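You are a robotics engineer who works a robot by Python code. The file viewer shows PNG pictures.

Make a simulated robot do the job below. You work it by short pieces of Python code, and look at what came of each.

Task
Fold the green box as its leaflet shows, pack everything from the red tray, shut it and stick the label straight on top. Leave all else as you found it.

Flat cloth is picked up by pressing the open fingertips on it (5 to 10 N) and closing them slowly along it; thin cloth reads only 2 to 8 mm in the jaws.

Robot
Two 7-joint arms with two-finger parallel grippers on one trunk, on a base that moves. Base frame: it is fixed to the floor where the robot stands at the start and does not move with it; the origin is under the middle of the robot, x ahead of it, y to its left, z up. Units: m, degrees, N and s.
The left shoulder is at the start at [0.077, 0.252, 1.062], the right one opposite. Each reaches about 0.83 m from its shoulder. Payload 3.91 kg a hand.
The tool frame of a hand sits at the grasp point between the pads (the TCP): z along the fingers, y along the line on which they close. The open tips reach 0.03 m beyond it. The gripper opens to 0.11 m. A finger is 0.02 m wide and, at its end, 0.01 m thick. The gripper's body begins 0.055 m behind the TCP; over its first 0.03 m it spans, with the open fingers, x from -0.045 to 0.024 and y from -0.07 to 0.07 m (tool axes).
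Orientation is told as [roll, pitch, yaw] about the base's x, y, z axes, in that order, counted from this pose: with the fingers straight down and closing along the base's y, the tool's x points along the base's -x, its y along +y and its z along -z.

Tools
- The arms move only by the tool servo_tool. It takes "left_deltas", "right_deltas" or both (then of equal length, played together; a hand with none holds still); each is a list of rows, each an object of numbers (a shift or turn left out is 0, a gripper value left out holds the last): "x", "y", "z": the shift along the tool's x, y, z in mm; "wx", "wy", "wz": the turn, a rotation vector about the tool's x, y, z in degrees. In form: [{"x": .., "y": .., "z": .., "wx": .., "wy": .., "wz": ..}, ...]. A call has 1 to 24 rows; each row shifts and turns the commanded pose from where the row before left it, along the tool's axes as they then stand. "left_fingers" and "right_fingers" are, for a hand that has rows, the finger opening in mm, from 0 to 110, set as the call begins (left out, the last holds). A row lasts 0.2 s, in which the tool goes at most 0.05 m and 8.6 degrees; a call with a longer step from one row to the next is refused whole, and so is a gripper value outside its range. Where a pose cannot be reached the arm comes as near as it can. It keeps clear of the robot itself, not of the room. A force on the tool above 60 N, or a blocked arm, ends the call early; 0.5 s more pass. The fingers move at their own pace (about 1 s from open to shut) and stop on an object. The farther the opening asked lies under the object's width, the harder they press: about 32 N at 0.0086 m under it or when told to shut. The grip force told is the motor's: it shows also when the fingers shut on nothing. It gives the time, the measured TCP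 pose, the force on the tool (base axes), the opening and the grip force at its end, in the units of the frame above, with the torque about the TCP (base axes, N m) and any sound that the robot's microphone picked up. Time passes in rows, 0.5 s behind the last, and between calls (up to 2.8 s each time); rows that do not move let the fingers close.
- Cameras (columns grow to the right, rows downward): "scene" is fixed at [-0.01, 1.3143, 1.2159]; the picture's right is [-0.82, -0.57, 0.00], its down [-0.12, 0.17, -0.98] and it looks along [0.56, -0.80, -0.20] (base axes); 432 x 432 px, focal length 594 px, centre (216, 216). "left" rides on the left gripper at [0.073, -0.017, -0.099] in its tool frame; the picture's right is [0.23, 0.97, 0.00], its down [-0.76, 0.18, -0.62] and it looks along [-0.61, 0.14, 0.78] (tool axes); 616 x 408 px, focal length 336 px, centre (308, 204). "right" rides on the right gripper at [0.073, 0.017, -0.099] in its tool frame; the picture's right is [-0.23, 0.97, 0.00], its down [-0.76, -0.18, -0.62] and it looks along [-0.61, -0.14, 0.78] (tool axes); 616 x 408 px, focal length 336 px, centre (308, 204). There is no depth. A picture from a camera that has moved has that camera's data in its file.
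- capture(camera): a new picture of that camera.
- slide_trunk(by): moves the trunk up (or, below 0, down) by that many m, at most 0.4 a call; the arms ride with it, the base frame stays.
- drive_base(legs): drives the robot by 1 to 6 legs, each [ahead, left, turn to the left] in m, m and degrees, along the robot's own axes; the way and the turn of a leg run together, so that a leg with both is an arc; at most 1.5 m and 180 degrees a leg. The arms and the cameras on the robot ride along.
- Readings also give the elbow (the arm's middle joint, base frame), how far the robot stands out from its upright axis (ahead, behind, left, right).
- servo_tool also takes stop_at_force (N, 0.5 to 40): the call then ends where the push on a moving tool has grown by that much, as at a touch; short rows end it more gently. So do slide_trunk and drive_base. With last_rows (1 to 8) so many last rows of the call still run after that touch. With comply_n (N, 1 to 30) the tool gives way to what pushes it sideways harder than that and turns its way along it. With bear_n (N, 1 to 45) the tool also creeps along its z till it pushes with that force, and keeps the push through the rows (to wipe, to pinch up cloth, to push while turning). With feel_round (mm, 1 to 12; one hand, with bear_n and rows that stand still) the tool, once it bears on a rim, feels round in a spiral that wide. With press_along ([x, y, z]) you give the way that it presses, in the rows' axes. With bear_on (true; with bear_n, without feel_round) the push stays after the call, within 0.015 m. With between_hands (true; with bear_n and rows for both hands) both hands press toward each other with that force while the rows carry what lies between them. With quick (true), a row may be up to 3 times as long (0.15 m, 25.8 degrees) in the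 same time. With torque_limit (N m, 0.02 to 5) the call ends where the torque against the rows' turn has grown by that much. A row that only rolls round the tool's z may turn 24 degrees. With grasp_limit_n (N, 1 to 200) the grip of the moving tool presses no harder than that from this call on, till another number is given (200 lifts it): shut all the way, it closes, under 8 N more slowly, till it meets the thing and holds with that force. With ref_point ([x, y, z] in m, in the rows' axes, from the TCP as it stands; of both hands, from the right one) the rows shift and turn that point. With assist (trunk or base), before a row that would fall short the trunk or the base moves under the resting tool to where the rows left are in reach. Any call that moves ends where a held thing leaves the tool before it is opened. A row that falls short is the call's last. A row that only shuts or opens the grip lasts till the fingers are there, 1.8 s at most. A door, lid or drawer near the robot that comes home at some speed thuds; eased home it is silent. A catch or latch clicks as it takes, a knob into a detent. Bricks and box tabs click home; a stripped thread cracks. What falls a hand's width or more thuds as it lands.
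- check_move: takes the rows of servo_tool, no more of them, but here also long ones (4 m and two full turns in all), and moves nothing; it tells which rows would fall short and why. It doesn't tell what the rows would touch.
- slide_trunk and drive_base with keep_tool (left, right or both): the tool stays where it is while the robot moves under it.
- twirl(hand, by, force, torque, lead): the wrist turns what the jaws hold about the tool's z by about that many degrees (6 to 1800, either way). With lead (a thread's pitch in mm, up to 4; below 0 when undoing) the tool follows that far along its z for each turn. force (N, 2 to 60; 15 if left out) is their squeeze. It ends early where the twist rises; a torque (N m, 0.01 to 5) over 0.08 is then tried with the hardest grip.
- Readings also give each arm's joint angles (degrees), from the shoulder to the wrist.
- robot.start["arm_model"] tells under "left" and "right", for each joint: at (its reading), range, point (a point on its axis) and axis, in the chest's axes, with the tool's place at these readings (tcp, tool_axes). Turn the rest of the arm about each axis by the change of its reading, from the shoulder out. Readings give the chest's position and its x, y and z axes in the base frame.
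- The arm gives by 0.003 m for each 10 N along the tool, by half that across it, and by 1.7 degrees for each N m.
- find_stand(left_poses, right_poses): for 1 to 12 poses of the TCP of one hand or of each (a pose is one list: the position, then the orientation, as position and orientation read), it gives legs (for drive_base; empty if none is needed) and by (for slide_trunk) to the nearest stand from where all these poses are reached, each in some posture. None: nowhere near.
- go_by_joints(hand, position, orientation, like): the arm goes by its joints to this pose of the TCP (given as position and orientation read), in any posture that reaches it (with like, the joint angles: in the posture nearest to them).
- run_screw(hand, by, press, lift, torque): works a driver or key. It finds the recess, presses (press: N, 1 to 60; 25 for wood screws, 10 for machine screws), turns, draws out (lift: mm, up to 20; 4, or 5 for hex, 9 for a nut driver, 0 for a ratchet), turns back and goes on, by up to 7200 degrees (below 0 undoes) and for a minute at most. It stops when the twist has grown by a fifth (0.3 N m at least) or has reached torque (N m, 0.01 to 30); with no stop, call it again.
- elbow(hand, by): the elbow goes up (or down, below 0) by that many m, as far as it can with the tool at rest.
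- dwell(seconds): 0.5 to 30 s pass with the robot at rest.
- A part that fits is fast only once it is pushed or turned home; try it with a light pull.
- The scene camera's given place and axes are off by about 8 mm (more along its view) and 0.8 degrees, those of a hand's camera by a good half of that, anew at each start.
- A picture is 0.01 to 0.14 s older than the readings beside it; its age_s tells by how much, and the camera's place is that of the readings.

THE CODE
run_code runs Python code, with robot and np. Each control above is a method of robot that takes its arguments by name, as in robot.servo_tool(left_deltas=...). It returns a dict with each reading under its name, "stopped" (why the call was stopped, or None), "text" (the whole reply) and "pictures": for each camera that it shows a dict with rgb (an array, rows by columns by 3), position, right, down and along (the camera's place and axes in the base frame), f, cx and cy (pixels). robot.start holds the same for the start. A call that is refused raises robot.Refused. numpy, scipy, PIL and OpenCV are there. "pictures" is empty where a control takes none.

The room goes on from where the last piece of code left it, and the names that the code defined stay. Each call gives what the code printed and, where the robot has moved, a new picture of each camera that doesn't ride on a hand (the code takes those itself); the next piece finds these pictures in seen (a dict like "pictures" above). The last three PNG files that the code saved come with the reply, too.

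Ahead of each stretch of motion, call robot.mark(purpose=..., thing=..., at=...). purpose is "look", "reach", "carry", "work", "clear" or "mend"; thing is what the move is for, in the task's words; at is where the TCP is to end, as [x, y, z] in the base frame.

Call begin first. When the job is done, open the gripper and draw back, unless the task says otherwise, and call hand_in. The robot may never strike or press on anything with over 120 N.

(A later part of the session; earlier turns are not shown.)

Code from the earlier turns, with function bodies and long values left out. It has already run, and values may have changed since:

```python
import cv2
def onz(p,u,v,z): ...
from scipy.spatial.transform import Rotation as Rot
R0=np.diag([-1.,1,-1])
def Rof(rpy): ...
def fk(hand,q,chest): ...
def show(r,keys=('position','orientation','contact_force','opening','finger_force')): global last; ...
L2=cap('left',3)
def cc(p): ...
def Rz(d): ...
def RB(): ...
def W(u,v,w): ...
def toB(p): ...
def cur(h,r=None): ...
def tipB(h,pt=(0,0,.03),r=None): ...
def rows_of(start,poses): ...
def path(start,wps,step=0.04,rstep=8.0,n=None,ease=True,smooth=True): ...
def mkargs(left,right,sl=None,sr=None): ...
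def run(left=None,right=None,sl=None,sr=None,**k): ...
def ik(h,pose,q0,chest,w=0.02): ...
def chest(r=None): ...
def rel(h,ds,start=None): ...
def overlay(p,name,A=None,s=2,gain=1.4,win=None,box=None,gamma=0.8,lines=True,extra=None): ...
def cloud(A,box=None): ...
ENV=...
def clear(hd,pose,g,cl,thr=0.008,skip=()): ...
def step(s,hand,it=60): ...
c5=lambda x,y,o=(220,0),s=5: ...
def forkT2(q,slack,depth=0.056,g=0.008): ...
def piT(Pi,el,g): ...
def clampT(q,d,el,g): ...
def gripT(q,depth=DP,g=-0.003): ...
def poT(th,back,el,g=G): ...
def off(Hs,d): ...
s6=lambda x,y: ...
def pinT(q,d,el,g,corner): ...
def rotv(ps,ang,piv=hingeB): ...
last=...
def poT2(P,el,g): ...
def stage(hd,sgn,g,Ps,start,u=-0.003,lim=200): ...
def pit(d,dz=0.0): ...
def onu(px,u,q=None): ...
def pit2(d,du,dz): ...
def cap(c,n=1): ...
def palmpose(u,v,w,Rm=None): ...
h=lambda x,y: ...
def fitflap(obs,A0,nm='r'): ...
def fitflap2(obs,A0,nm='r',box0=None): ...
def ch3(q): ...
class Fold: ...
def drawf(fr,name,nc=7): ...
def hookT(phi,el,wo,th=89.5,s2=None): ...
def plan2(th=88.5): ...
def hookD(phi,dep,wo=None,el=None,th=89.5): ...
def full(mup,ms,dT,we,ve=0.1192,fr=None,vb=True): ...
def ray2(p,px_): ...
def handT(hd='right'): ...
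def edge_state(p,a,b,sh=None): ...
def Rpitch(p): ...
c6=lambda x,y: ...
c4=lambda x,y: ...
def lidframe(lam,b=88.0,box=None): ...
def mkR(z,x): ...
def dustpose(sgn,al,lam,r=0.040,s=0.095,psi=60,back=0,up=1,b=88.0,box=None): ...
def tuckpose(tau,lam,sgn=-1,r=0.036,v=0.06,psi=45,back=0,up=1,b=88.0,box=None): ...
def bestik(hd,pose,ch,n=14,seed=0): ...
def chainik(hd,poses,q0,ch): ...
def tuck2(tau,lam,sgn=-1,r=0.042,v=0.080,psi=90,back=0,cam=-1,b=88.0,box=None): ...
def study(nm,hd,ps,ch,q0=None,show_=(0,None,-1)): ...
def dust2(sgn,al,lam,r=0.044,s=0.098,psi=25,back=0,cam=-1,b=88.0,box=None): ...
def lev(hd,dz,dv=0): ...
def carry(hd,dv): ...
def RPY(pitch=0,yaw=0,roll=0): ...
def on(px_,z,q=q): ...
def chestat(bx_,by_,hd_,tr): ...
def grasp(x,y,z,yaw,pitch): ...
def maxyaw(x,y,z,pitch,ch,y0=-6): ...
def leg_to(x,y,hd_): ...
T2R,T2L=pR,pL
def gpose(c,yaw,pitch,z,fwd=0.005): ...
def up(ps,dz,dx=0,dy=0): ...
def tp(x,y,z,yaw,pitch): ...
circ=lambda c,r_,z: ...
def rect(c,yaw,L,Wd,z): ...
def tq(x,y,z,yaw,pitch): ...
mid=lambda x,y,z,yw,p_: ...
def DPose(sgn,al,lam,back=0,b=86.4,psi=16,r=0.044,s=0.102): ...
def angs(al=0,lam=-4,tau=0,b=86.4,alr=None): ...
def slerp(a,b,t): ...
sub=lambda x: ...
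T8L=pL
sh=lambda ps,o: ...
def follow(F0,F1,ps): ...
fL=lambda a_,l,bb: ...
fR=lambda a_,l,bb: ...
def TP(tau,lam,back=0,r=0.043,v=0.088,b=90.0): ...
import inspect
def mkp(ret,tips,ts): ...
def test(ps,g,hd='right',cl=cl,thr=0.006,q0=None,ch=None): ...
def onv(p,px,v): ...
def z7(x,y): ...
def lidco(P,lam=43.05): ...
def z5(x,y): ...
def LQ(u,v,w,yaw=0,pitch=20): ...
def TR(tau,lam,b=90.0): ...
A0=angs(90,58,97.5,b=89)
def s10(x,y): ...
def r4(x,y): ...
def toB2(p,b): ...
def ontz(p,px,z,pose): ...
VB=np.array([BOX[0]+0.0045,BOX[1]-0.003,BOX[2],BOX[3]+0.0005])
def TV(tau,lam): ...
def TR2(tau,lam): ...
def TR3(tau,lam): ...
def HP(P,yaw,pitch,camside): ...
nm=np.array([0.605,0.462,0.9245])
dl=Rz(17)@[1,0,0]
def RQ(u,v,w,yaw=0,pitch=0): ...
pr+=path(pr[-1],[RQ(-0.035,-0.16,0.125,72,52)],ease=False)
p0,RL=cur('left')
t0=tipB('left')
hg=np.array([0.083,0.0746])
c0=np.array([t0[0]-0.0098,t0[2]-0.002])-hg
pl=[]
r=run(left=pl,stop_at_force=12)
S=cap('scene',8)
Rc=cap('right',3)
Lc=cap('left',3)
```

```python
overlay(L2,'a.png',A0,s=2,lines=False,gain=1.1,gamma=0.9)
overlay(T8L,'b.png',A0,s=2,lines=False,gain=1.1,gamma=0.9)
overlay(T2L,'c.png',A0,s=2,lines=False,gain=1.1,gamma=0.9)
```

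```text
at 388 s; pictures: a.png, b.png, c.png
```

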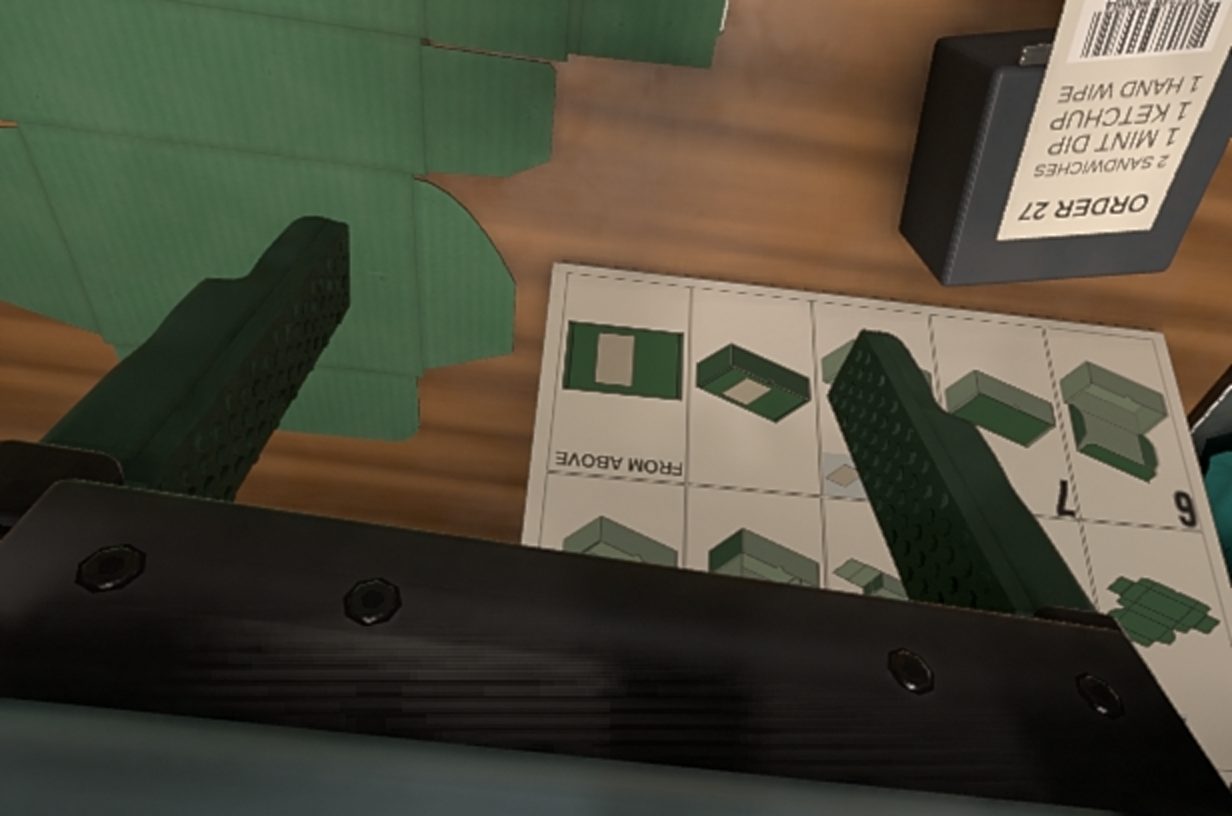

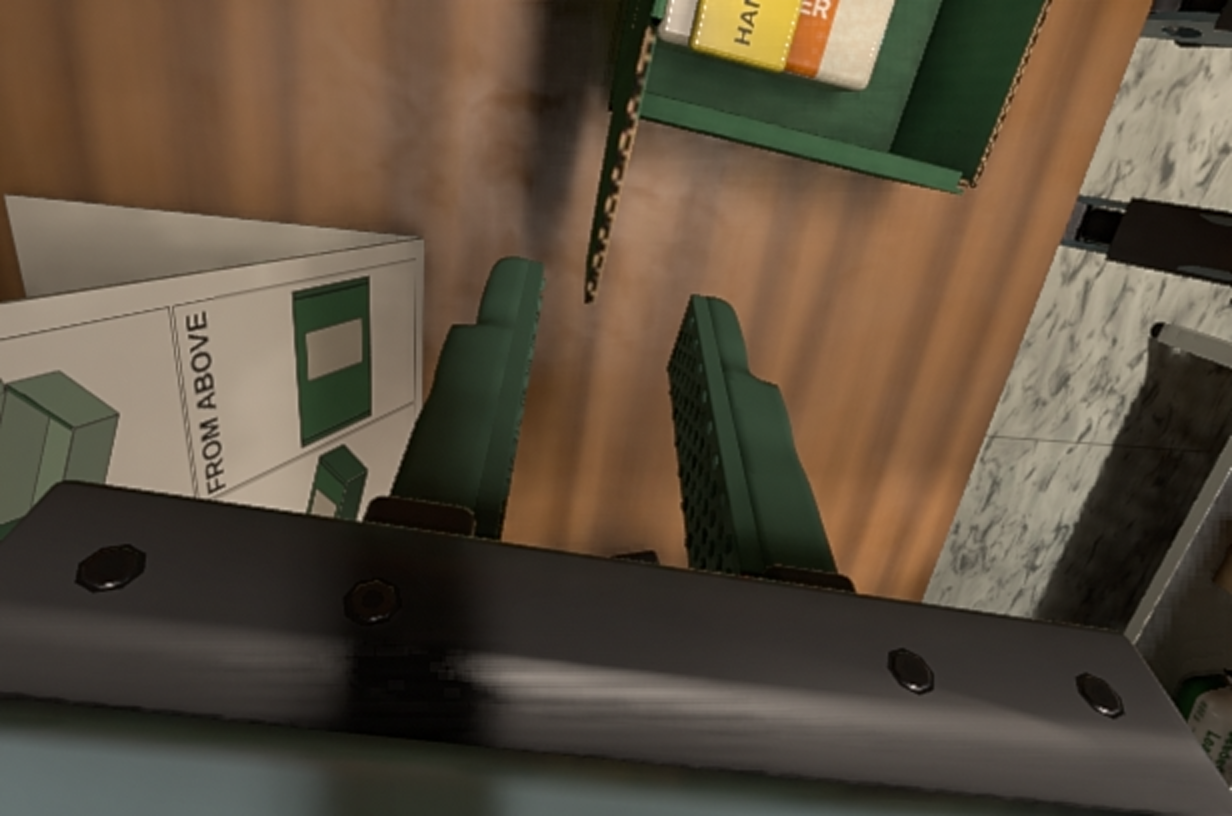

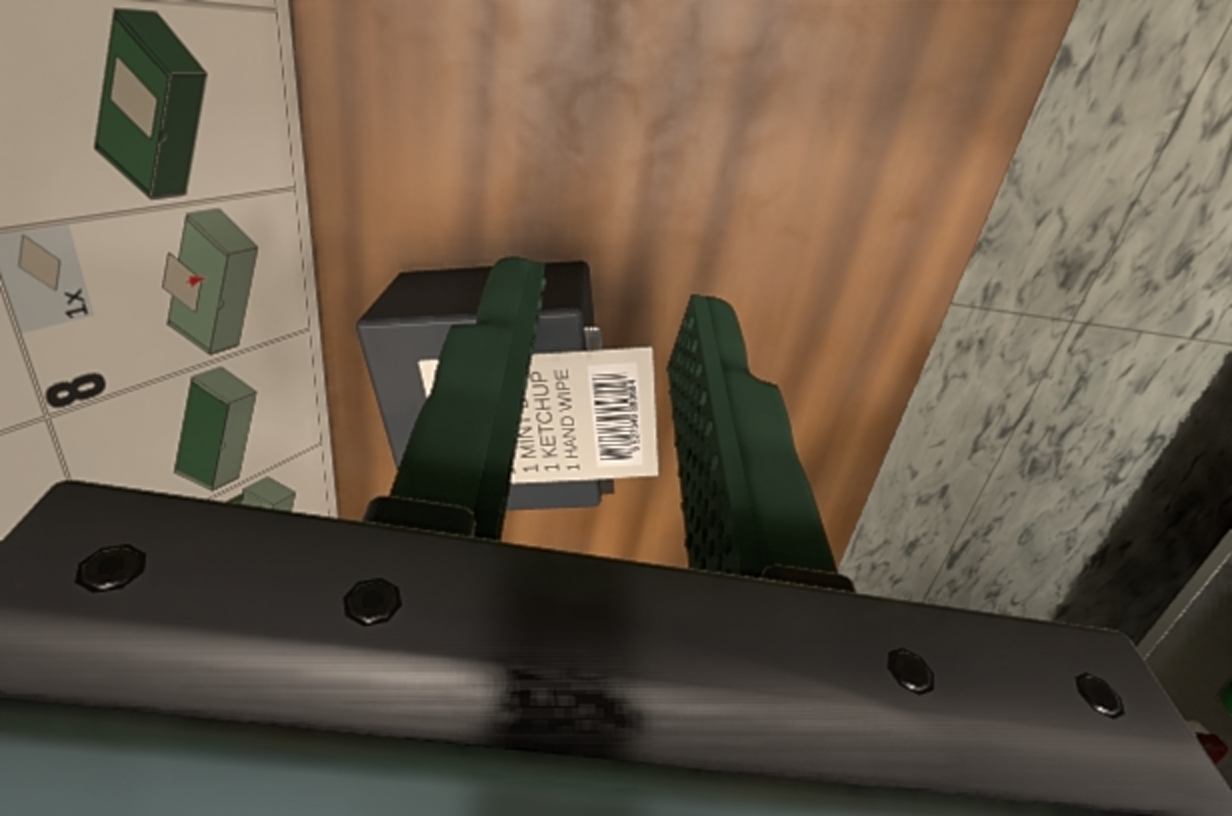

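```python
overlay(L2,'a.png',A0,s=14,win=(275,152,348,208),lines=False,gain=1.5,gamma=0.8)
overlay(T8L,'b.png',A0,s=10,win=(135,130,200,230),lines=False,gain=1.5,gamma=0.8)
overlay(T2L,'c.png',A0,s=7,win=(190,120,350,265),lines=False,gain=1.3,gamma=0.8)
```

```text
at 388 s; pictures: a.png, b.png, c.png
```

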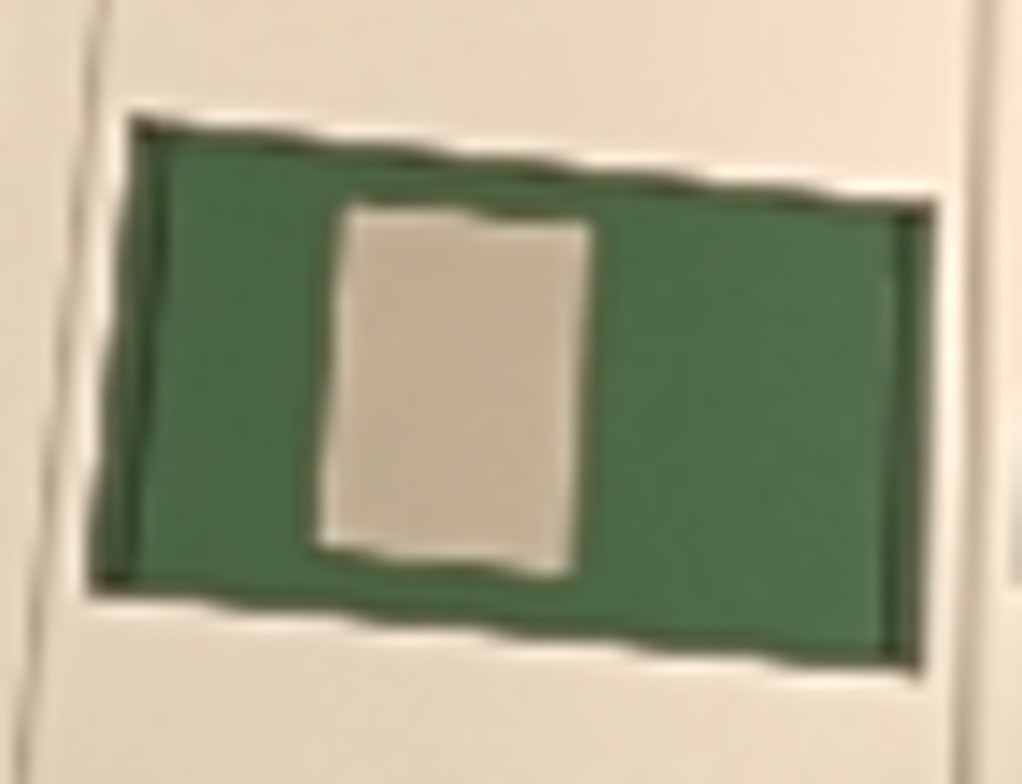

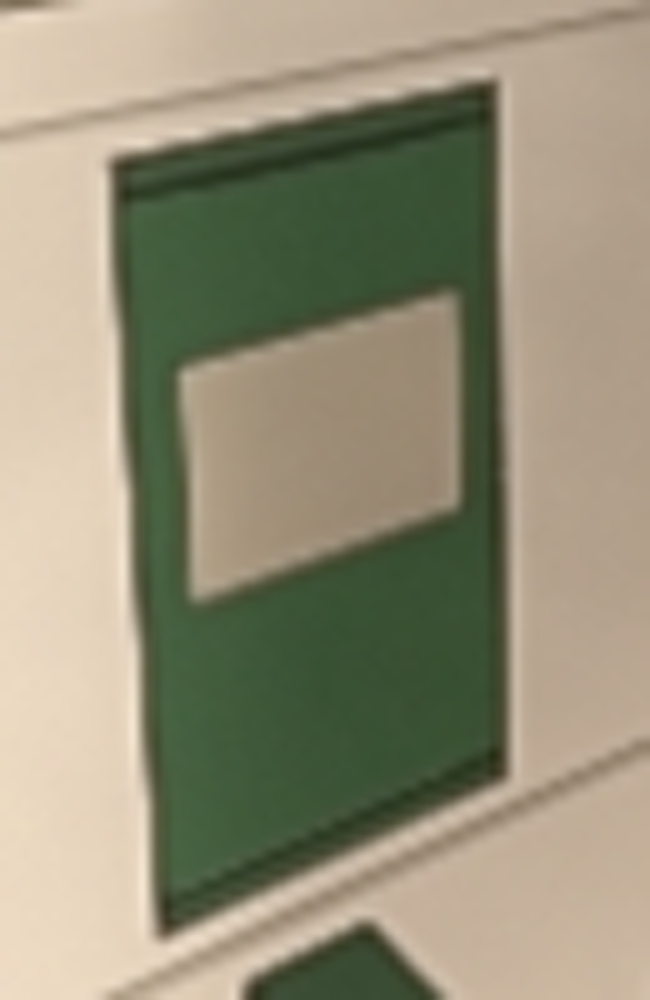

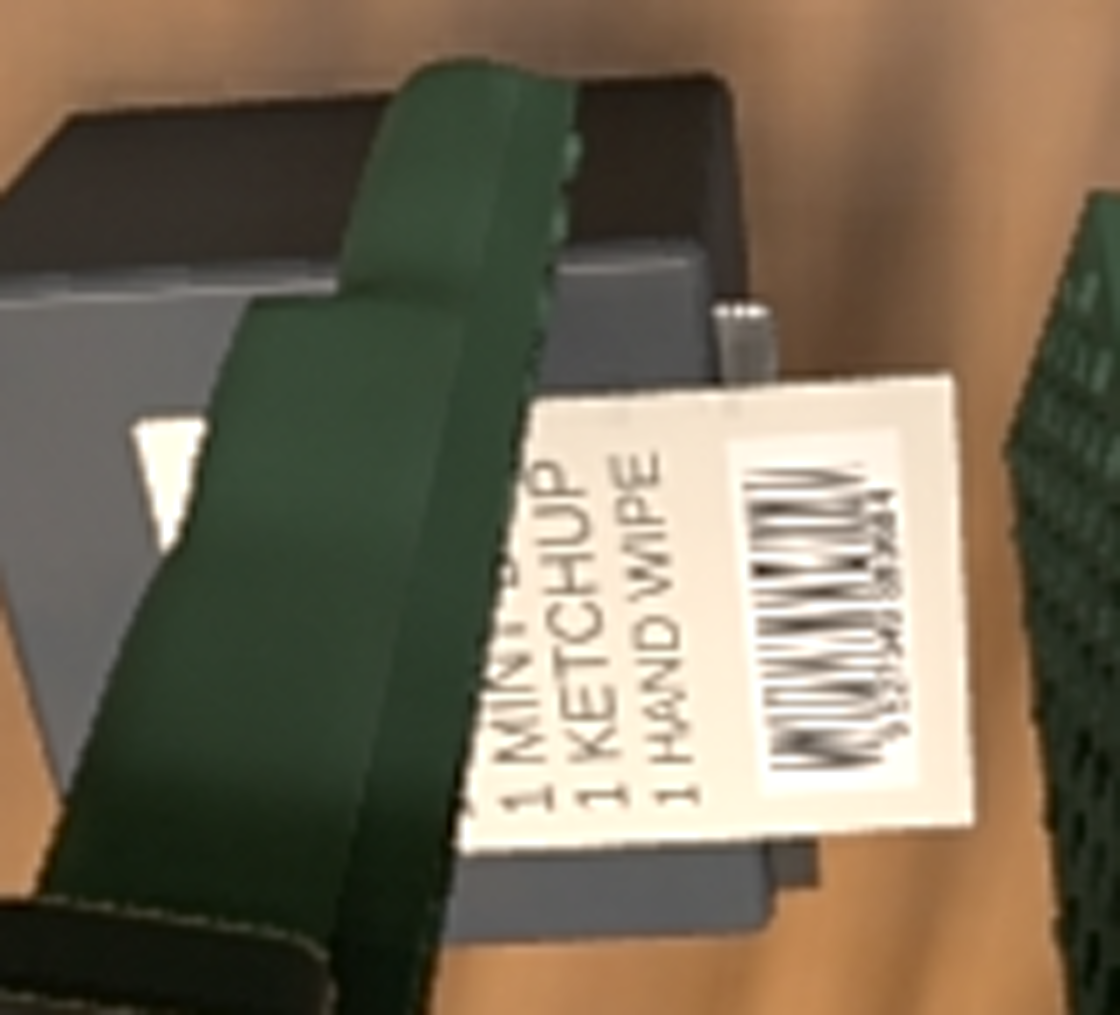

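```python
dst=np.float32([[-.0795,-.1237],[-.0795,.1237],[.0795,.1237],[.0795,-.1237]])
H=cv2.getPerspectiveTransform(np.float32([[130,114],[938,199],[920,678],[88,596]]),dst)
a=cv2.perspectiveTransform(np.float32([[[344,203],[595,224],[572,577],[316,548]]]),H)[0];print(np.round(a,4),a.mean(0))
H=cv2.getPerspectiveTransform(np.float32([[497,78],[509,775],[160,941],[111,158]]),dst)
a=cv2.perspectiveTransform(np.float32([[[460,287],[463,510],[191,608],[178,368]]]),H)[0];print(np.round(a,4),a.mean(0))
def t7(x,y): return (190+x/7-0.43,120+y/7-0.43)
pts={}
for n_,px in [('NR',(953,372)),('NL',(974,825)),('FR',(130,421)),('barR',(772,305)),('barL',(818,886)),('blkR',(700,255)),('blkL',(772,920))]:
    pts[n_]=onz(cc(T2L),*t7(*px),0.9245);print(n_,np.round(pts[n_],4))
dl=pts['FR']-pts['NR'];print('len',np.linalg.norm(dl),'yaw',np.degrees(np.arctan2(dl[1],dl[0])));dl/=np.linalg.norm(dl)
print('width',np.linalg.norm(pts['NL']-pts['NR']),'bar',(pts['barR']-pts['NR'])@dl,(pts['barL']-pts['NL'])@dl,'block',(pts['blkR']-pts['NR'])@dl)
print(ENV['block'].min(0),ENV['block'].max(0))
overlay(S,'S0.png',A0,s=9,win=(115,220,230,305),lines=False,gain=1.3,gamma=0.8,extra=[np.array([pts['NR'],pts['NL'],pts['NL']+pts['FR']-pts['NR'],pts['FR']])])
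```

```text
[[-0.0571 -0.0572]
 [-0.0589  0.0191]
 [ 0.0581  0.0184]
 [ 0.0569 -0.058 ]] [-0.0003 -0.0194]
[[-0.0602 -0.0577]
 [-0.0593  0.0192]
 [ 0.0597  0.0186]
 [ 0.0595 -0.0574]] [-0.0001 -0.0193]
NR [0.6166 0.4252 0.9245]
NL [0.5939 0.4978 0.9245]
FR [0.7252 0.4592 0.9245]
barR [0.6427 0.4214 0.9245]
barL [0.6144 0.5148 0.9245]
blkR [0.6536 0.4167 0.9245]
blkL [0.6198 0.523  0.9245]
len 0.11382604622609525 yaw 17.389494387370455
width 0.07602212540054736 bar 0.023807682081825536 0.024576157166234184 block 0.03276017407222205
[0.585  0.4196 0.8797] [0.7569 0.5677 0.9197]
at 388 s; pictures: S0.png
```

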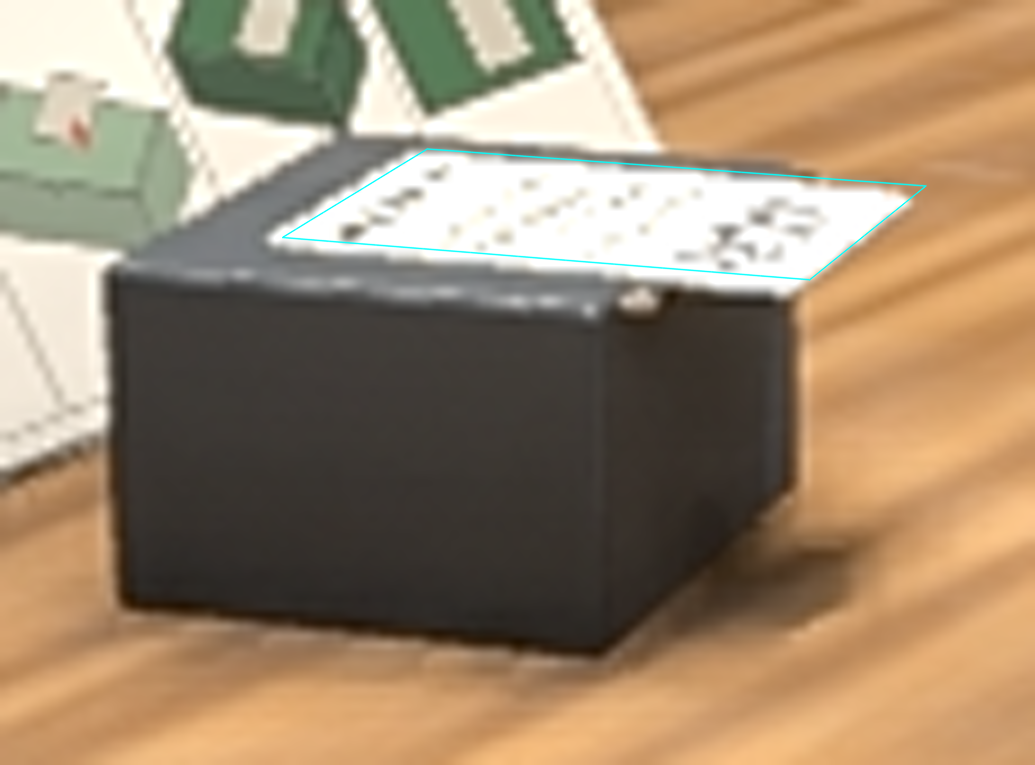

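```python
LY=17.3;dl=Rz(LY)@[1,0,0];nm=(pts['NR']+pts['NL'])/2;nm[2]=0.9235
DY=-15;hz=Rz(LY+DY)@[1,0,0];PG=nm+dl*0.0155
LPre=HP(PG-hz*0.042+[0,0,0.002],LY+DY,5,1);LG=HP(PG,LY+DY,5,1)
# dispenser cloud
blkF=nm+dl*0.033;wl_=Rz(LY)@[0,1,0]
g=np.array([[a,b,c] for a in np.linspace(0,0.105,12) for b in np.linspace(-0.057,0.057,13) for c in np.linspace(-0.07,-0.001,8)])
ENV['block']=blkF+g[:,:1]*dl+g[:,1:2]*wl_+g[:,2:]*[0,0,1]
g=np.array([[a,b,c] for a in np.linspace(-0.009,0,3) for b in np.linspace(-0.05,0.05,26) for c in (-0.003,-0.001)])
ENV['bar']=blkF+g[:,:1]*dl+g[:,1:2]*wl_+g[:,2:]*[0,0,1]
clS=cloud(angs(90,92,88,b=90),VB)
print(clear('left',LPre,0.016,clS,0.015),clear('left',LG,0.016,clS,0.015))
qL=np.array(last['left_joint angles'],float);sL=cur('left')
U1=up(sL,0.035,0,0.008)
qa,_,_,_=ik('left',U1,qL,chest())
qb,e,er,el=ik('left',up(LPre,0.03),np.array([114,90,-135,130,-61,-59,41.]),chest());print(np.round(qb),e)
wp=[U1]+[fk('left',qa+(qb-qa)*t,chest())[:2] for t in np.linspace(0,1,7)[1:]]+[LPre]
for w_ in wp: print(np.round(w_[0]+w_[1]@[0,0,.03],3),np.round(w_[1][:,2],2),np.round(w_[1][:,0],2))
pl=path(sL,wp,step=0.045);print(len(pl));test(pl,0.016,'left',clS,0.02)
print(robot.check_move(left_deltas=rows_of(sL,pl))['text'])
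```

```text
['body/table 13'] ['f+/bar 10', 'f-/bar 8', 'body/table 11']
[ 112.   99. -134.  136.  -55.  -53.   34.] 2.421850168798712e-06
[0.625 0.089 0.958] [ 0.21 -0.   -0.98] [0.98 0.   0.21]
[0.613 0.099 0.931] [ 0.09 -0.35 -0.93] [1.   0.07 0.07]
[0.611 0.115 0.929] [ 0.13 -0.65 -0.75] [0.98 0.19 0.01]
[0.622 0.156 0.94 ] [ 0.34 -0.8  -0.5 ] [ 0.92  0.4  -0.01]
[0.634 0.231 0.953] [ 0.64 -0.72 -0.28] [ 0.74  0.67 -0.03]
[0.627 0.339 0.958] [ 0.9  -0.42 -0.14] [ 0.42  0.91 -0.03]
[0.578 0.464 0.955] [ 1.    0.04 -0.09] [-0.04  1.   -0.  ]
[0.578 0.464 0.926] [ 1.    0.04 -0.09] [-0.04  1.   -0.  ]
21
0 [-0.043  0.043  0.101] [ 137.   16. -116.  106.  -85.   65.   86.] 0.0 [0.5  0.36 1.28] []
1 [-0.045  0.049  0.105] [ 137.   20. -115.  107.  -84.   62.   84.] 0.0 [0.5  0.39 1.27] []
2 [-0.05   0.052  0.093] [ 134.   26. -114.  109.  -84.   57.   82.] 0.0 [0.5  0.42 1.26] ['f-/lid 18', 'f-/tuck 19']
3 [-0.055  0.056  0.082] [ 130.   31. -114.  111.  -83.   51.   79.] 0.0 [0.49 0.45 1.23] ['f+/f 17', 'f+/lid 15', 'f+/tuck 15', 'f-/f 12', 'f-/lid 6', 'f-/tuck 6']
4 [-0.057  0.06   0.079] [ 127.   36. -113.  113.  -83.   45.   77.] 0.0 [0.48 0.47 1.22] ['f+/f 14', 'f+/lid 13', 'f+/tuck 13', 'f-/f 9', 'f-/lid 1', 'f-/tuck 1']
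5 [-0.058  0.066  0.078] [ 124.   42. -112.  115.  -83.   39.   76.] 0.0 [0.46 0.5  1.2 ] ['f+/f 14', 'f+/lid 13', 'f+/tuck 13', 'f-/f 7', 'f-/lid -1', 'f-/tuck -1', 'f-/dl 19', 'F-/f 17', 'F-/s1l 19', 'F-/s2l 19']
6 [-0.058  0.073  0.079] [ 121.   47. -111.  116.  -81.   33.   72.] 0.0 [0.45 0.52 1.18] ['f+/f 15', 'f+/lid 14', 'f+/tuck 15', 'f-/f 6', 'f-/efl 18', 'f-/lid -2', 'f-/tuck -2', 'f-/dl 12', 'f-/sl 18', 'f-/s1l 13', 'f-/s2l 13', 'F-/f 13', 'F-/efl 17', 'F-/lid 17', 'F-/tuck 18', 'F-/dl 17', 'F-/sl 14', 'F-/s1l 12', 'F-/s2l 12']
7 [-0.055  0.084  0.082] [ 118.   52. -111.  118.  -84.   27.   73.] 0.0 [0.43 0.54 1.17] ['f+/lid 18', 'f+/tuck 18', 'f-/f 8', 'f-/efl 11', 'f-/lid -1', 'f-/tuck -1', 'f-/dl 5', 'f-/sl 10', 'f-/s1l 5', 'f-/s2l 5', 'F-/f 12', 'F-/efl 15', 'F-/sl 10', 'F-/s1l 11', 'F-/s2l 12']
8 [-0.051  0.098  0.086] [ 116.   56. -110.  120.  -85.   20.   73.] 0.0 [0.41 0.56 1.16] ['f-/f 12', 'f-/efl 3', 'f-/lid 2', 'f-/tuck 4', 'f-/dl 2', 'f-/sl 2', 'f-/s1l -2', 'f-/s2l -2', 'F-/f 19', 'F-/sl 15', 'F-/s1l 16']
9 [-0.046  0.115  0.091] [ 113.   61. -110.  121.  -84.   13.   71.] 0.0 [0.38 0.57 1.15] ['f-/f 18', 'f-/efl 6', 'f-/lid 14', 'f-/tuck 20', 'f-/dl 14', 'f-/sl 1', 'f-/s1l 0', 'f-/s2l 6']
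10 [-0.041  0.136  0.095] [ 105.   66. -103.  124. -102.   10.   87.] 0.0 [0.35 0.59 1.13] ['f-/sl 19', 'f-/s1l 19']
11 [-0.037  0.162  0.1  ] [  87.   71.  -86.  125. -120.    8.  101.] 0.0 [0.32 0.6  1.1 ] []
12 [-0.033  0.189  0.104] [  62.   73.  -62.  126. -136.    8.  114.] 0.0 [0.28 0.61 1.08] []
13 [-0.032  0.22   0.105] [  35.   71.  -34.  128. -149.   10.  123.] 0.0 [0.25 0.61 1.05] []
14 [-0.034  0.254  0.107] [  16.   66.  -13.  130. -156.   12.  126.] 0.0 [0.2  0.6  1.02] []
15 [-0.038  0.288  0.108] [   4.   59.   -0.  131. -160.   14.  126.] 0.0 [0.17 0.58 0.99] []
16 [-0.047  0.327  0.109] [  -4.   53.    9.  133. -163.   16.  125.] 0.0 [0.13 0.56 0.98] []
17 [-0.065  0.372  0.108] [ -11.   46.   18.  134. -164.   16.  123.] 0.0 [0.09 0.54 0.96] []
18 [-0.082  0.409  0.107] [ -14.   38.   24.  135. -164.   18.  119.] 0.0 [0.06 0.51 0.95] []
19 [-0.088  0.423  0.102] [ -11.   29.   24.  136. -164.   21.  111.] 0.0 [0.06 0.47 0.91] []
20 [-0.088  0.423  0.076] [ -11.   27.   22.  132. -164.   17.  108.] 0.0 [0.05 0.46 0.91] ['body/table 13']
every row is in reach
at 388 s; pictures: scene
```

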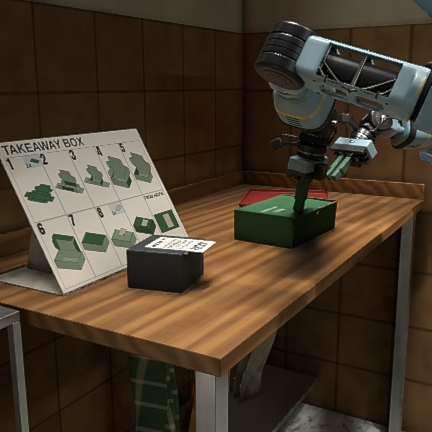

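```python
U2=tq(0.615,0.135,0.985,-2,12)
pl=path(sL,[up(sL,0.02,0,0.004),U2],step=0.04)
qa=test(pl,0.016,'left',clS,0.01)
LP2=up(LPre,0.018,-0.005)
best=None
for q0 in ([112,95,-134,134,-55,-55,34.],[100,90,-122,134,-55,-55,34.],[85,85,-108,134,-55,-55,34.]):
    qb,e,er,el=ik('left',LP2,np.array(q0),chest());print(np.round(qb),e,np.round(el,2))
qb,e,er,el=ik('left',LP2,np.array([100,90,-122,134,-55,-55,34.]),chest())
for t in np.linspace(0,1,13):
    w_=fk('left',qa+(qb-qa)*t,chest());print(np.round(w_[0]+w_[1]@[0,0,.03],3),np.round(w_[2][3],2),clear('left',w_[:2],0.016,clS,0.04))
wp=[LP2,HP(PG-hz*0.025,LY+DY,5,1),LG,up(LG,0.03),HP([0.655,0.28,0.975],-5,6,1),HP(W(-0.036,-0.02,0.12),0.4+DY,6,1),HP(W(-0.036,-0.02,0.089),0.4+DY,7,1),HP(W(-0.036,-0.02,0.095)-Rz(DY)@[0.04,0,0],0.4+DY,7,1)]
o=study('all','left',[LP2]+path(LP2,wp[1:]),chest(),q0=qb,show_=range(0,20,2))
```

```text
0 [-0.043  0.041  0.088] [ 136.   15. -117.  105.  -86.   64.   87.] 0.0 [0.51 0.36 1.27] []
1 [-0.045  0.053  0.111] [ 139.   18. -116.  107.  -84.   66.   84.] 0.0 [0.5  0.37 1.29] []
2 [-0.05   0.077  0.129] [ 141.   22. -116.  110.  -83.   67.   82.] 0.0 [0.49 0.4  1.3 ] []
3 [-0.053  0.093  0.135] [ 142.   25. -116.  113.  -83.   67.   81.] 0.0 [0.48 0.42 1.3 ] []
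[ 111.   97. -136.  135.  -57.  -55.   36.] 5.624699155554486e-07 [0.17 0.63 1.14]
[  98.   96. -124.  135.  -57.  -57.   38.] 8.780078844140818e-07 [0.18 0.63 1.15]
[  83.   95. -110.  135.  -58.  -58.   39.] 1.2422495499306863e-06 [0.19 0.63 1.16]
[0.615 0.135 0.985] [0.48 0.42 1.3 ] []
[0.604 0.126 0.963] [0.48 0.45 1.27] ['f-/f 35', 'f-/lid 39', 'f-/tuck 39', 'f-/sl 37', 'f-/s1l 35', 'f-/s2l 35']
[0.596 0.119 0.95 ] [0.47 0.48 1.25] ['f+/f 30', 'f+/lid 34', 'f+/tuck 34', 'f-/f 19', 'f-/efl 31', 'f-/lid 24', 'f-/tuck 24', 'f-/dl 27', 'f-/sl 31', 'f-/s1l 26', 'f-/s2l 26']
[0.592 0.115 0.944] [0.45 0.51 1.23] ['f+/f 26', 'f+/lid 30', 'f+/tuck 30', 'f-/f 11', 'f-/efl 29', 'f-/lid 15', 'f-/tuck 15', 'f-/dl 24', 'f-/sl 30', 'f-/s1l 24', 'f-/s2l 24', 'F-/f 33', 'F-/efl 36', 'F-/lid 37', 'F-/tuck 38', 'F-/dl 38', 'F-/sl 33', 'F-/s1l 32', 'F-/s2l 32']
[0.593 0.118 0.943] [0.43 0.53 1.2 ] ['f+/f 26', 'f+/lid 30', 'f+/tuck 30', 'f-/f 8', 'f-/efl 25', 'f-/lid 12', 'f-/tuck 12', 'f-/dl 22', 'f-/sl 25', 'f-/s1l 20', 'f-/s2l 20', 'F-/f 25', 'F-/efl 28', 'F-/lid 31', 'F-/tuck 33', 'F-/dl 33', 'F-/sl 24', 'F-/s1l 24', 'F-/s2l 24']
[0.598 0.129 0.946] [0.41 0.55 1.18] ['f+/f 30', 'f+/lid 33', 'f+/tuck 34', 'f+/dl 40', 'f+/s1l 39', 'f+/s2l 39', 'f-/f 9', 'f-/efl 18', 'f-/lid 12', 'f-/tuck 12', 'f-/dl 15', 'f-/sl 17', 'f-/s1l 13', 'f-/s2l 13', 'F-/f 23', 'F-/efl 26', 'F-/lid 32', 'F-/tuck 36', 'F-/dl 34', 'F-/sl 21', 'F-/s1l 21', 'F-/s2l 24']
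[0.607 0.15  0.95 ] [0.38 0.57 1.17] ['f+/f 36', 'f+/efl 37', 'f+/lid 37', 'f+/tuck 38', 'f+/dl 37', 'f+/sl 34', 'f+/s1l 33', 'f+/s2l 33', 'f-/f 12', 'f-/efl 13', 'f-/lid 16', 'f-/tuck 19', 'f-/dl 18', 'f-/sl 9', 'f-/s1l 9', 'f-/s2l 9', 'F-/f 31', 'F-/efl 33', 'F-/sl 29', 'F-/s1l 30', 'F-/s2l 35']
[0.617 0.182 0.953] [0.35 0.59 1.15] ['f+/sl 39', 'f+/s1l 39', 'f-/f 30', 'f-/efl 28', 'f-/lid 36', 'f-/dl 37', 'f-/sl 23', 'f-/s1l 23', 'f-/s2l 29']
[0.624 0.224 0.954] [0.32 0.61 1.14] []
[0.627 0.275 0.952] [0.29 0.62 1.14] []
[0.62  0.335 0.949] [0.25 0.63 1.14] ['body/table 39']
[0.603 0.399 0.945] [0.22 0.63 1.14] ['body/table 33']
[0.573 0.464 0.943] [0.18 0.63 1.15] ['body/table 31']
all margin 7
    [  98.   96. -124.  135.  -57.  -57.   38.] 0.0 [0.18 0.63 1.15]
    [  99.   87. -123.  127.  -54.  -58.   40.] 0.0 [0.23 0.63 1.14]
    [ 103.   90. -119.  133.  -46.  -53.   32.] 0.0 [0.22 0.63 1.14]
    [ 103.   77. -118.  137.  -37.  -64.   23.] 0.0 [0.29 0.61 1.13]
    [ 102.   60. -115.  137.  -30.  -77.   18.] 0.0 [0.38 0.57 1.11]
    [  99.   43. -112.  135.  -26.  -88.   13.] 0.0 [0.45 0.51 1.08]
    [  96.   26. -108.  129.  -22.  -96.   10.] 0.0 [0.49 0.42 1.06]
    [  95.   18. -107.  124.  -21.  -96.    9.] 0.0 [0.5  0.37 1.05]
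    [  92.   17. -110.  123.  -24.  -96.   10.] 0.0 [0.5  0.37 1.03]
Traceback (most recent call last):
  File "code238", line 12, in <module>
    o=study('all','left',[LP2]+path(LP2,wp[1:]),chest(),q0=qb,show_=range(0,20,2))
  File "code174", line 16, in study
    for i in show_: x=o[len(o)//2 if i is None else i];print('   ',np.round(x[0]),round(x[1],3),np.round(x[3],2))
                      ~^^^^^^^^^^^^^^^^^^^^^^^^^^^^^^^
IndexError: list index out of range
at 388 s; pictures: none, as the robot has not moved
```

```python
U2=tq(0.615,0.17,1.01,-2,12)
pl=path(sL,[up(sL,0.025,0,0.005),U2],step=0.045)
qa=test(pl,0.016,'left',clS,0.01)
mn=[clear('left',fk('left',qa+(qb-qa)*t,chest())[:2],0.02,clS,0.028) for t in np.linspace(0,1,25)];print([m for m in mn if m])
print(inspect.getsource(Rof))
def orient(Rm):
    return [float(x) for x in Rot.from_matrix(Rm@R0.T).as_euler('xyz',degrees=True)]
print(np.abs(Rof(orient(LP2[1]))-LP2[1]).max(),orient(LP2[1]))
assert not any(mn) and np.abs(Rof(orient(LP2[1]))-LP2[1]).max()<1e-6
robot.mark(purpose='reach',thing='label',at=[float(x) for x in LP2[0]])
r=run(left=pl)
r=robot.go_by_joints(hand='left',position=[float(x) for x in LP2[0]],orientation=orient(LP2[1]),like=[float(x) for x in qb]);show(r)
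S=cap('scene',6);Rc=cap('right',3);Lc=cap('left',4)
lab=np.array([pts['NR'],pts['NL'],pts['NL']+pts['FR']-pts['NR'],pts['FR']])
overlay(S,'S0.png',A0,s=4,win=(100,150,380,330),lines=False)
overlay(Rc,'R0.png',A0,s=3,win=(120,0,520,220),lines=False,gain=1.2,gamma=0.8);overlay(Lc,'L0.png',A0,lines=False,extra=[lab])
```

```text
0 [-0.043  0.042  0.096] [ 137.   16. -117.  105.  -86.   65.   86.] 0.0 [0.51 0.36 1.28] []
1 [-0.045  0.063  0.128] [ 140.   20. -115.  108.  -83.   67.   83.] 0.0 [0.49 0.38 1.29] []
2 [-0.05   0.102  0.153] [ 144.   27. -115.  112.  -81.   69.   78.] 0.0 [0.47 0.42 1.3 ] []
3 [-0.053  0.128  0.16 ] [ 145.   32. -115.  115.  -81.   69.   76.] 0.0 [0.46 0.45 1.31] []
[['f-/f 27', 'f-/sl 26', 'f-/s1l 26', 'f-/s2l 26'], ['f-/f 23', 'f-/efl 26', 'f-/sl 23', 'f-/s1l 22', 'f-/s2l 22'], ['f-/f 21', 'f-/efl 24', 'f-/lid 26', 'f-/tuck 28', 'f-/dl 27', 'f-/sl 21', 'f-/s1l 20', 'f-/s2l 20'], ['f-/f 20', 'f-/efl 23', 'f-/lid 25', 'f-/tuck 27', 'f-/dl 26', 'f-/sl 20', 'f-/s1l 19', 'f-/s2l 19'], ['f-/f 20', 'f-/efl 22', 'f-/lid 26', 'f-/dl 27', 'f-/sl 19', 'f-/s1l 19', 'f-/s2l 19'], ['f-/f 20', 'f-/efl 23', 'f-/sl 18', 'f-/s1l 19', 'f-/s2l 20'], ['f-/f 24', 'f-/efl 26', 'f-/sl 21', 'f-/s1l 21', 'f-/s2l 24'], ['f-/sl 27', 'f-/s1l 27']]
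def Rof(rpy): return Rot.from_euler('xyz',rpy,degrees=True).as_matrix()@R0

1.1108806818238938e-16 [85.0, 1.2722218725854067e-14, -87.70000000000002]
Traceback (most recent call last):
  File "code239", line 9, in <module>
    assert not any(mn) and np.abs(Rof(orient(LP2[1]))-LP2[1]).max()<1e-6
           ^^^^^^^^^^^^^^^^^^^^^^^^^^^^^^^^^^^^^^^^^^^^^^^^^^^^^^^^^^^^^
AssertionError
at 388 s; pictures: none, as the robot has not moved
```

```python
U2=tq(0.615,0.18,1.025,-2,12)
pl=path(sL,[up(sL,0.025,0,0.005),U2],step=0.045)
qa=test(pl,0.016,'left',clS,0.01)
mn=[clear('left',fk('left',qa+(qb-qa)*t,chest())[:2],0.02,clS,0.025) for t in np.linspace(0,1,25)];print([m for m in mn if m])
assert not any(mn)
robot.mark(purpose='reach',thing='label',at=[float(x) for x in LP2[0]])
r=run(left=pl)
r=robot.go_by_joints(hand='left',position=[float(x) for x in LP2[0]],orientation=orient(LP2[1]),like=[float(x) for x in qb]);show(r)
S=cap('scene',6);Rc=cap('right',3);Lc=cap('left',4)
lab=np.array([pts['NR'],pts['NL'],pts['NL']+pts['FR']-pts['NR'],pts['FR']])
overlay(S,'S0.png',A0,s=4,win=(100,150,380,330),lines=False)
overlay(Rc,'R0.png',A0,s=3,win=(120,0,520,220),lines=False,gain=1.2,gamma=0.8);overlay(Lc,'L0.png',A0,lines=False,extra=[lab])
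```

```text
0 [-0.043  0.042  0.092] [ 137.   15. -117.  105.  -86.   64.   87.] 0.0 [0.51 0.36 1.28] []
1 [-0.044  0.055  0.122] [ 140.   18. -115.  107.  -83.   66.   84.] 0.0 [0.5  0.38 1.29] []
2 [-0.046  0.08   0.148] [ 142.   23. -114.  110.  -81.   68.   80.] 0.0 [0.48 0.4  1.3 ] []
3 [-0.051  0.116  0.168] [ 145.   30. -114.  113.  -80.   70.   76.] 0.0 [0.46 0.44 1.31] []
4 [-0.053  0.138  0.175] [ 147.   34. -114.  115.  -79.   71.   74.] 0.0 [0.45 0.46 1.31] []
[]
t 389.1 stopped None
  left [0.607, 0.1819, 1.0531] [0.2, 12.0, 178.1] [1.9, 0.6, 0.8] 0.0 13.3 q [147.0, 34.2, -114.7, 115.6, -79.3, 70.9, 73.9] elb [0.4486, 0.4632, 1.3086]
  right [0.6277, -0.1426, 0.9931] [0.6, 52.1, -107.1] [0.0, 0.1, 0.0] 0.0097 0.1 q [80.4, 62.9, -58.1, 115.9, -78.2, 50.5, -32.0] elb [0.3582, -0.4936, 1.0797]
   ["left joints allow a turn about the tool's z of: [240.0, -110.0]", 'stops so far: 1, the hardest at 104 N']
   left err mm [-1.8  1.7 -1.2] deg [-0.2  0.   0.1] tipB [-0.0548  0.1395  0.1741] F_B [1.9 0.6 0.8]
t 393.0 stopped None
  left [0.5432, 0.4637, 0.9451] [84.8, -0.1, -87.9] [-0.9, 0.6, -1.4] 0.0 13.1 q [93.2, 95.9, -119.7, 134.9, -57.7, -57.0, 38.7] elb [0.184, 0.6278, 1.1502]
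  right [0.6277, -0.1426, 0.9929] [0.5, 52.1, -107.1] [0.4, -0.6, 1.0] 0.0097 0.0 q [79.8, 62.8, -58.1, 115.7, -78.4, 50.4, -32.3] elb [0.3561, -0.4927, 1.0819]
   ['stops so far: 1, the hardest at 104 N']
at 393 s; pictures: scene, S0.png, R0.png, L0.png
```

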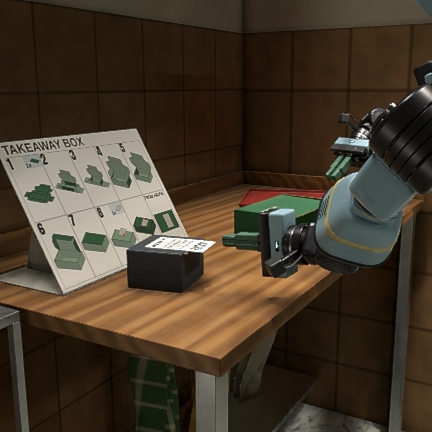

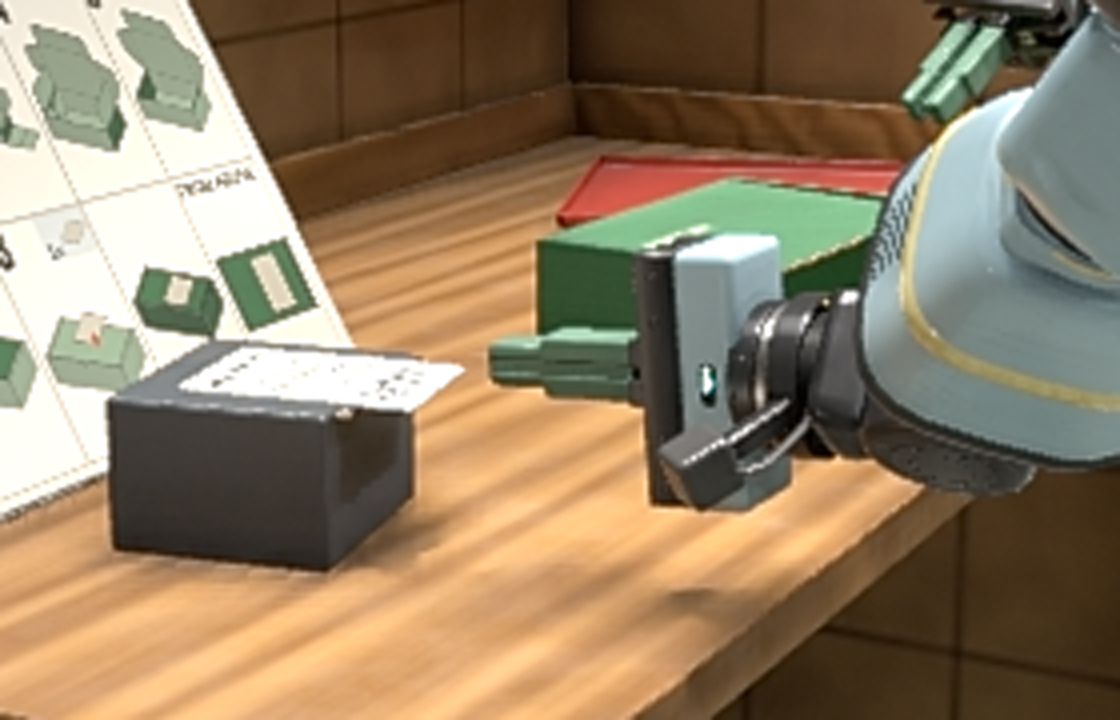

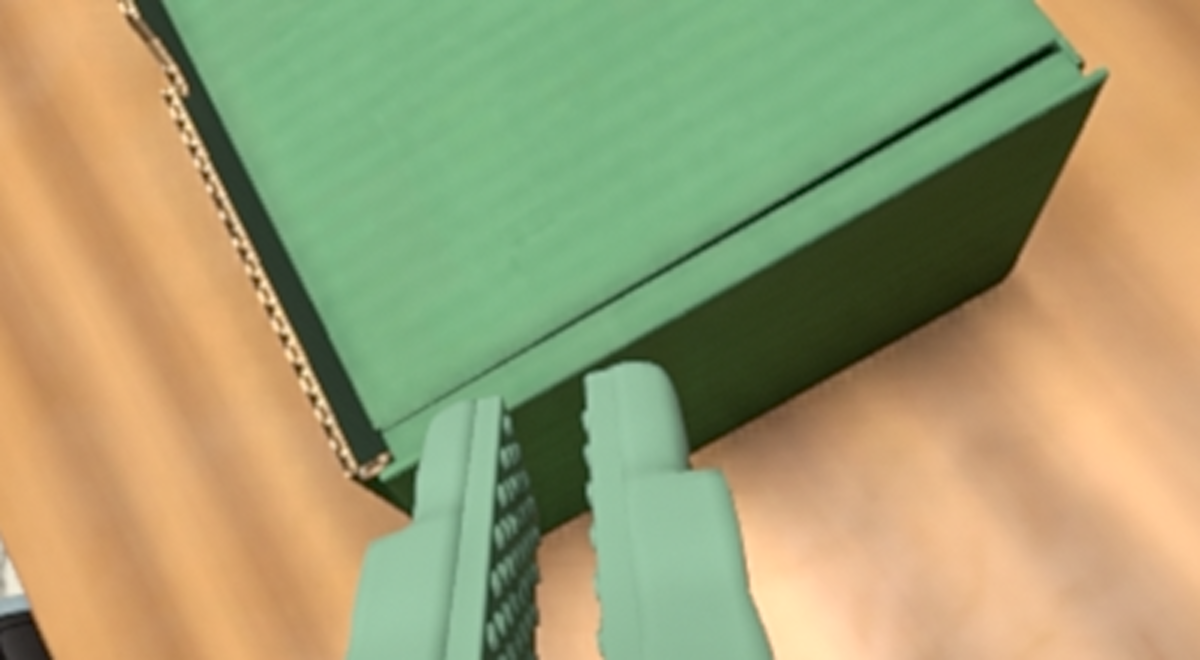

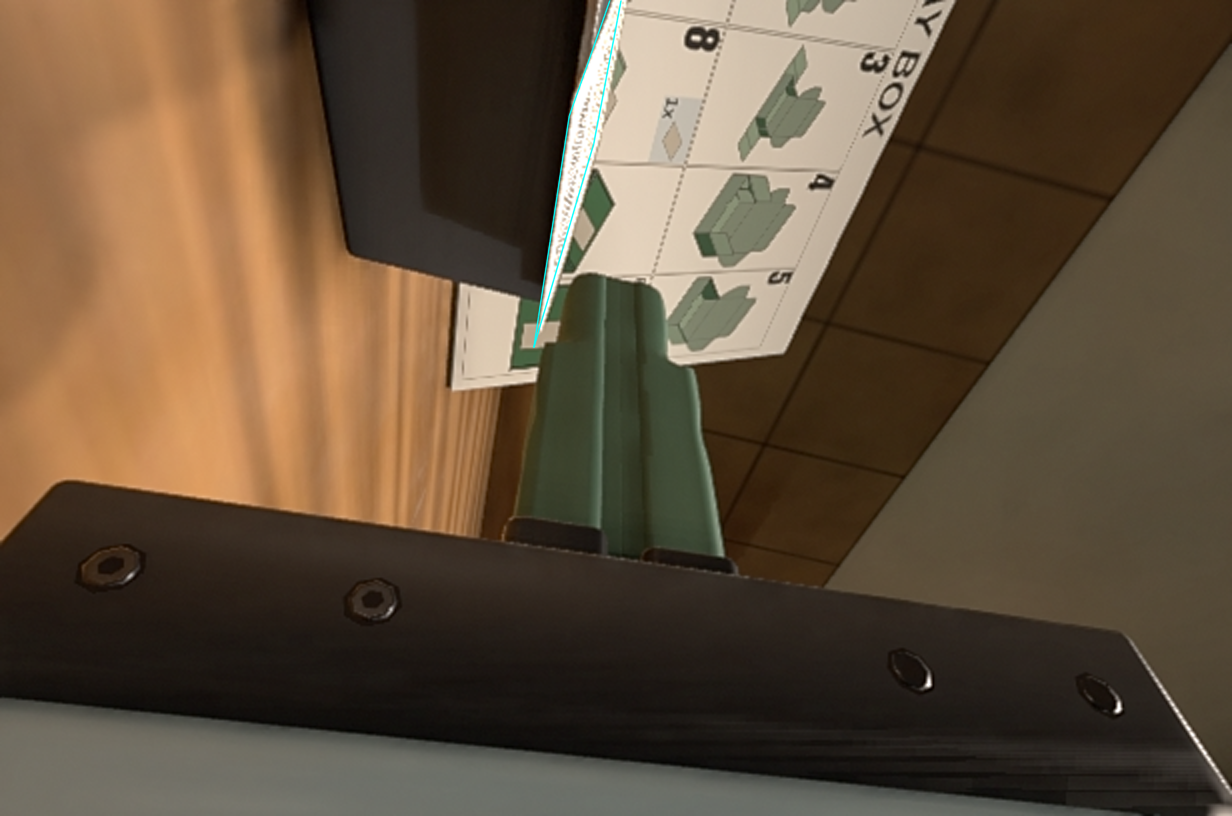

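```python
PG=nm+dl*0.0155;PG[2]=0.9243
LG=HP(PG,LY+DY,2.5,1)
pl=path(cur('left'),[HP(PG-hz*0.03+[0,0,0.002],LY+DY,3,1),LG],step=0.015)
test(pl,0.02,'left',clS,0.012)
robot.mark(purpose='reach',thing='label',at=[float(x) for x in LG[0]])
r=run(left=pl,left_fingers=20)
Lc=cap('left',4);S=cap('scene',6)
overlay(Lc,'L0.png',A0,s=4,win=(180,0,440,280),lines=False,extra=[lab]);overlay(S,'S0.png',A0,s=7,win=(120,210,280,310),lines=False)
```

```text
0 [-0.089  0.423  0.086] [  93.   94. -120.  133.  -59.  -58.   40.] 0.0 [0.19 0.63 1.15] []
1 [-0.079  0.423  0.077] [  92.   91. -121.  131.  -60.  -61.   42.] 0.0 [0.21 0.63 1.14] []
2 [-0.067  0.423  0.076] [  93.   89. -121.  129.  -59.  -61.   42.] 0.0 [0.22 0.63 1.14] ['body/table 10']
3 [-0.054  0.424  0.075] [  93.   87. -120.  127.  -58.  -61.   42.] 0.0 [0.23 0.63 1.14] ['body/table 9']
4 [-0.046  0.424  0.075] [  94.   86. -119.  126.  -57.  -60.   42.] 0.0 [0.24 0.63 1.13] ['f-/bar 9', 'body/table 8']
t 394.5 stopped None
  left [0.5895, 0.4639, 0.9267] [87.7, 0.3, -87.6] [-0.4, 0.0, -0.2] 0.0199 0.1 q [92.8, 86.1, -118.3, 125.6, -57.2, -60.8, 41.9] elb [0.2388, 0.6268, 1.1342]
  right [0.6277, -0.1425, 0.993] [0.6, 52.1, -107.1] [0.3, -0.1, -0.1] 0.0097 0.1 q [79.8, 62.7, -58.1, 115.7, -78.4, 50.4, -32.3] elb [0.3561, -0.4927, 1.0819]
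   ["left joints allow a turn about the tool's z of: [210.0, -130.0]", 'stops so far: 1, the hardest at 104 N']
   left err mm [-0.6 -1.   1.1] deg [ 0.3 -0.2  0.1] tipB [-0.0466  0.423   0.0758] F_B [-0.4  0.  -0.2]
at 395 s; pictures: scene, L0.png, S0.png
```

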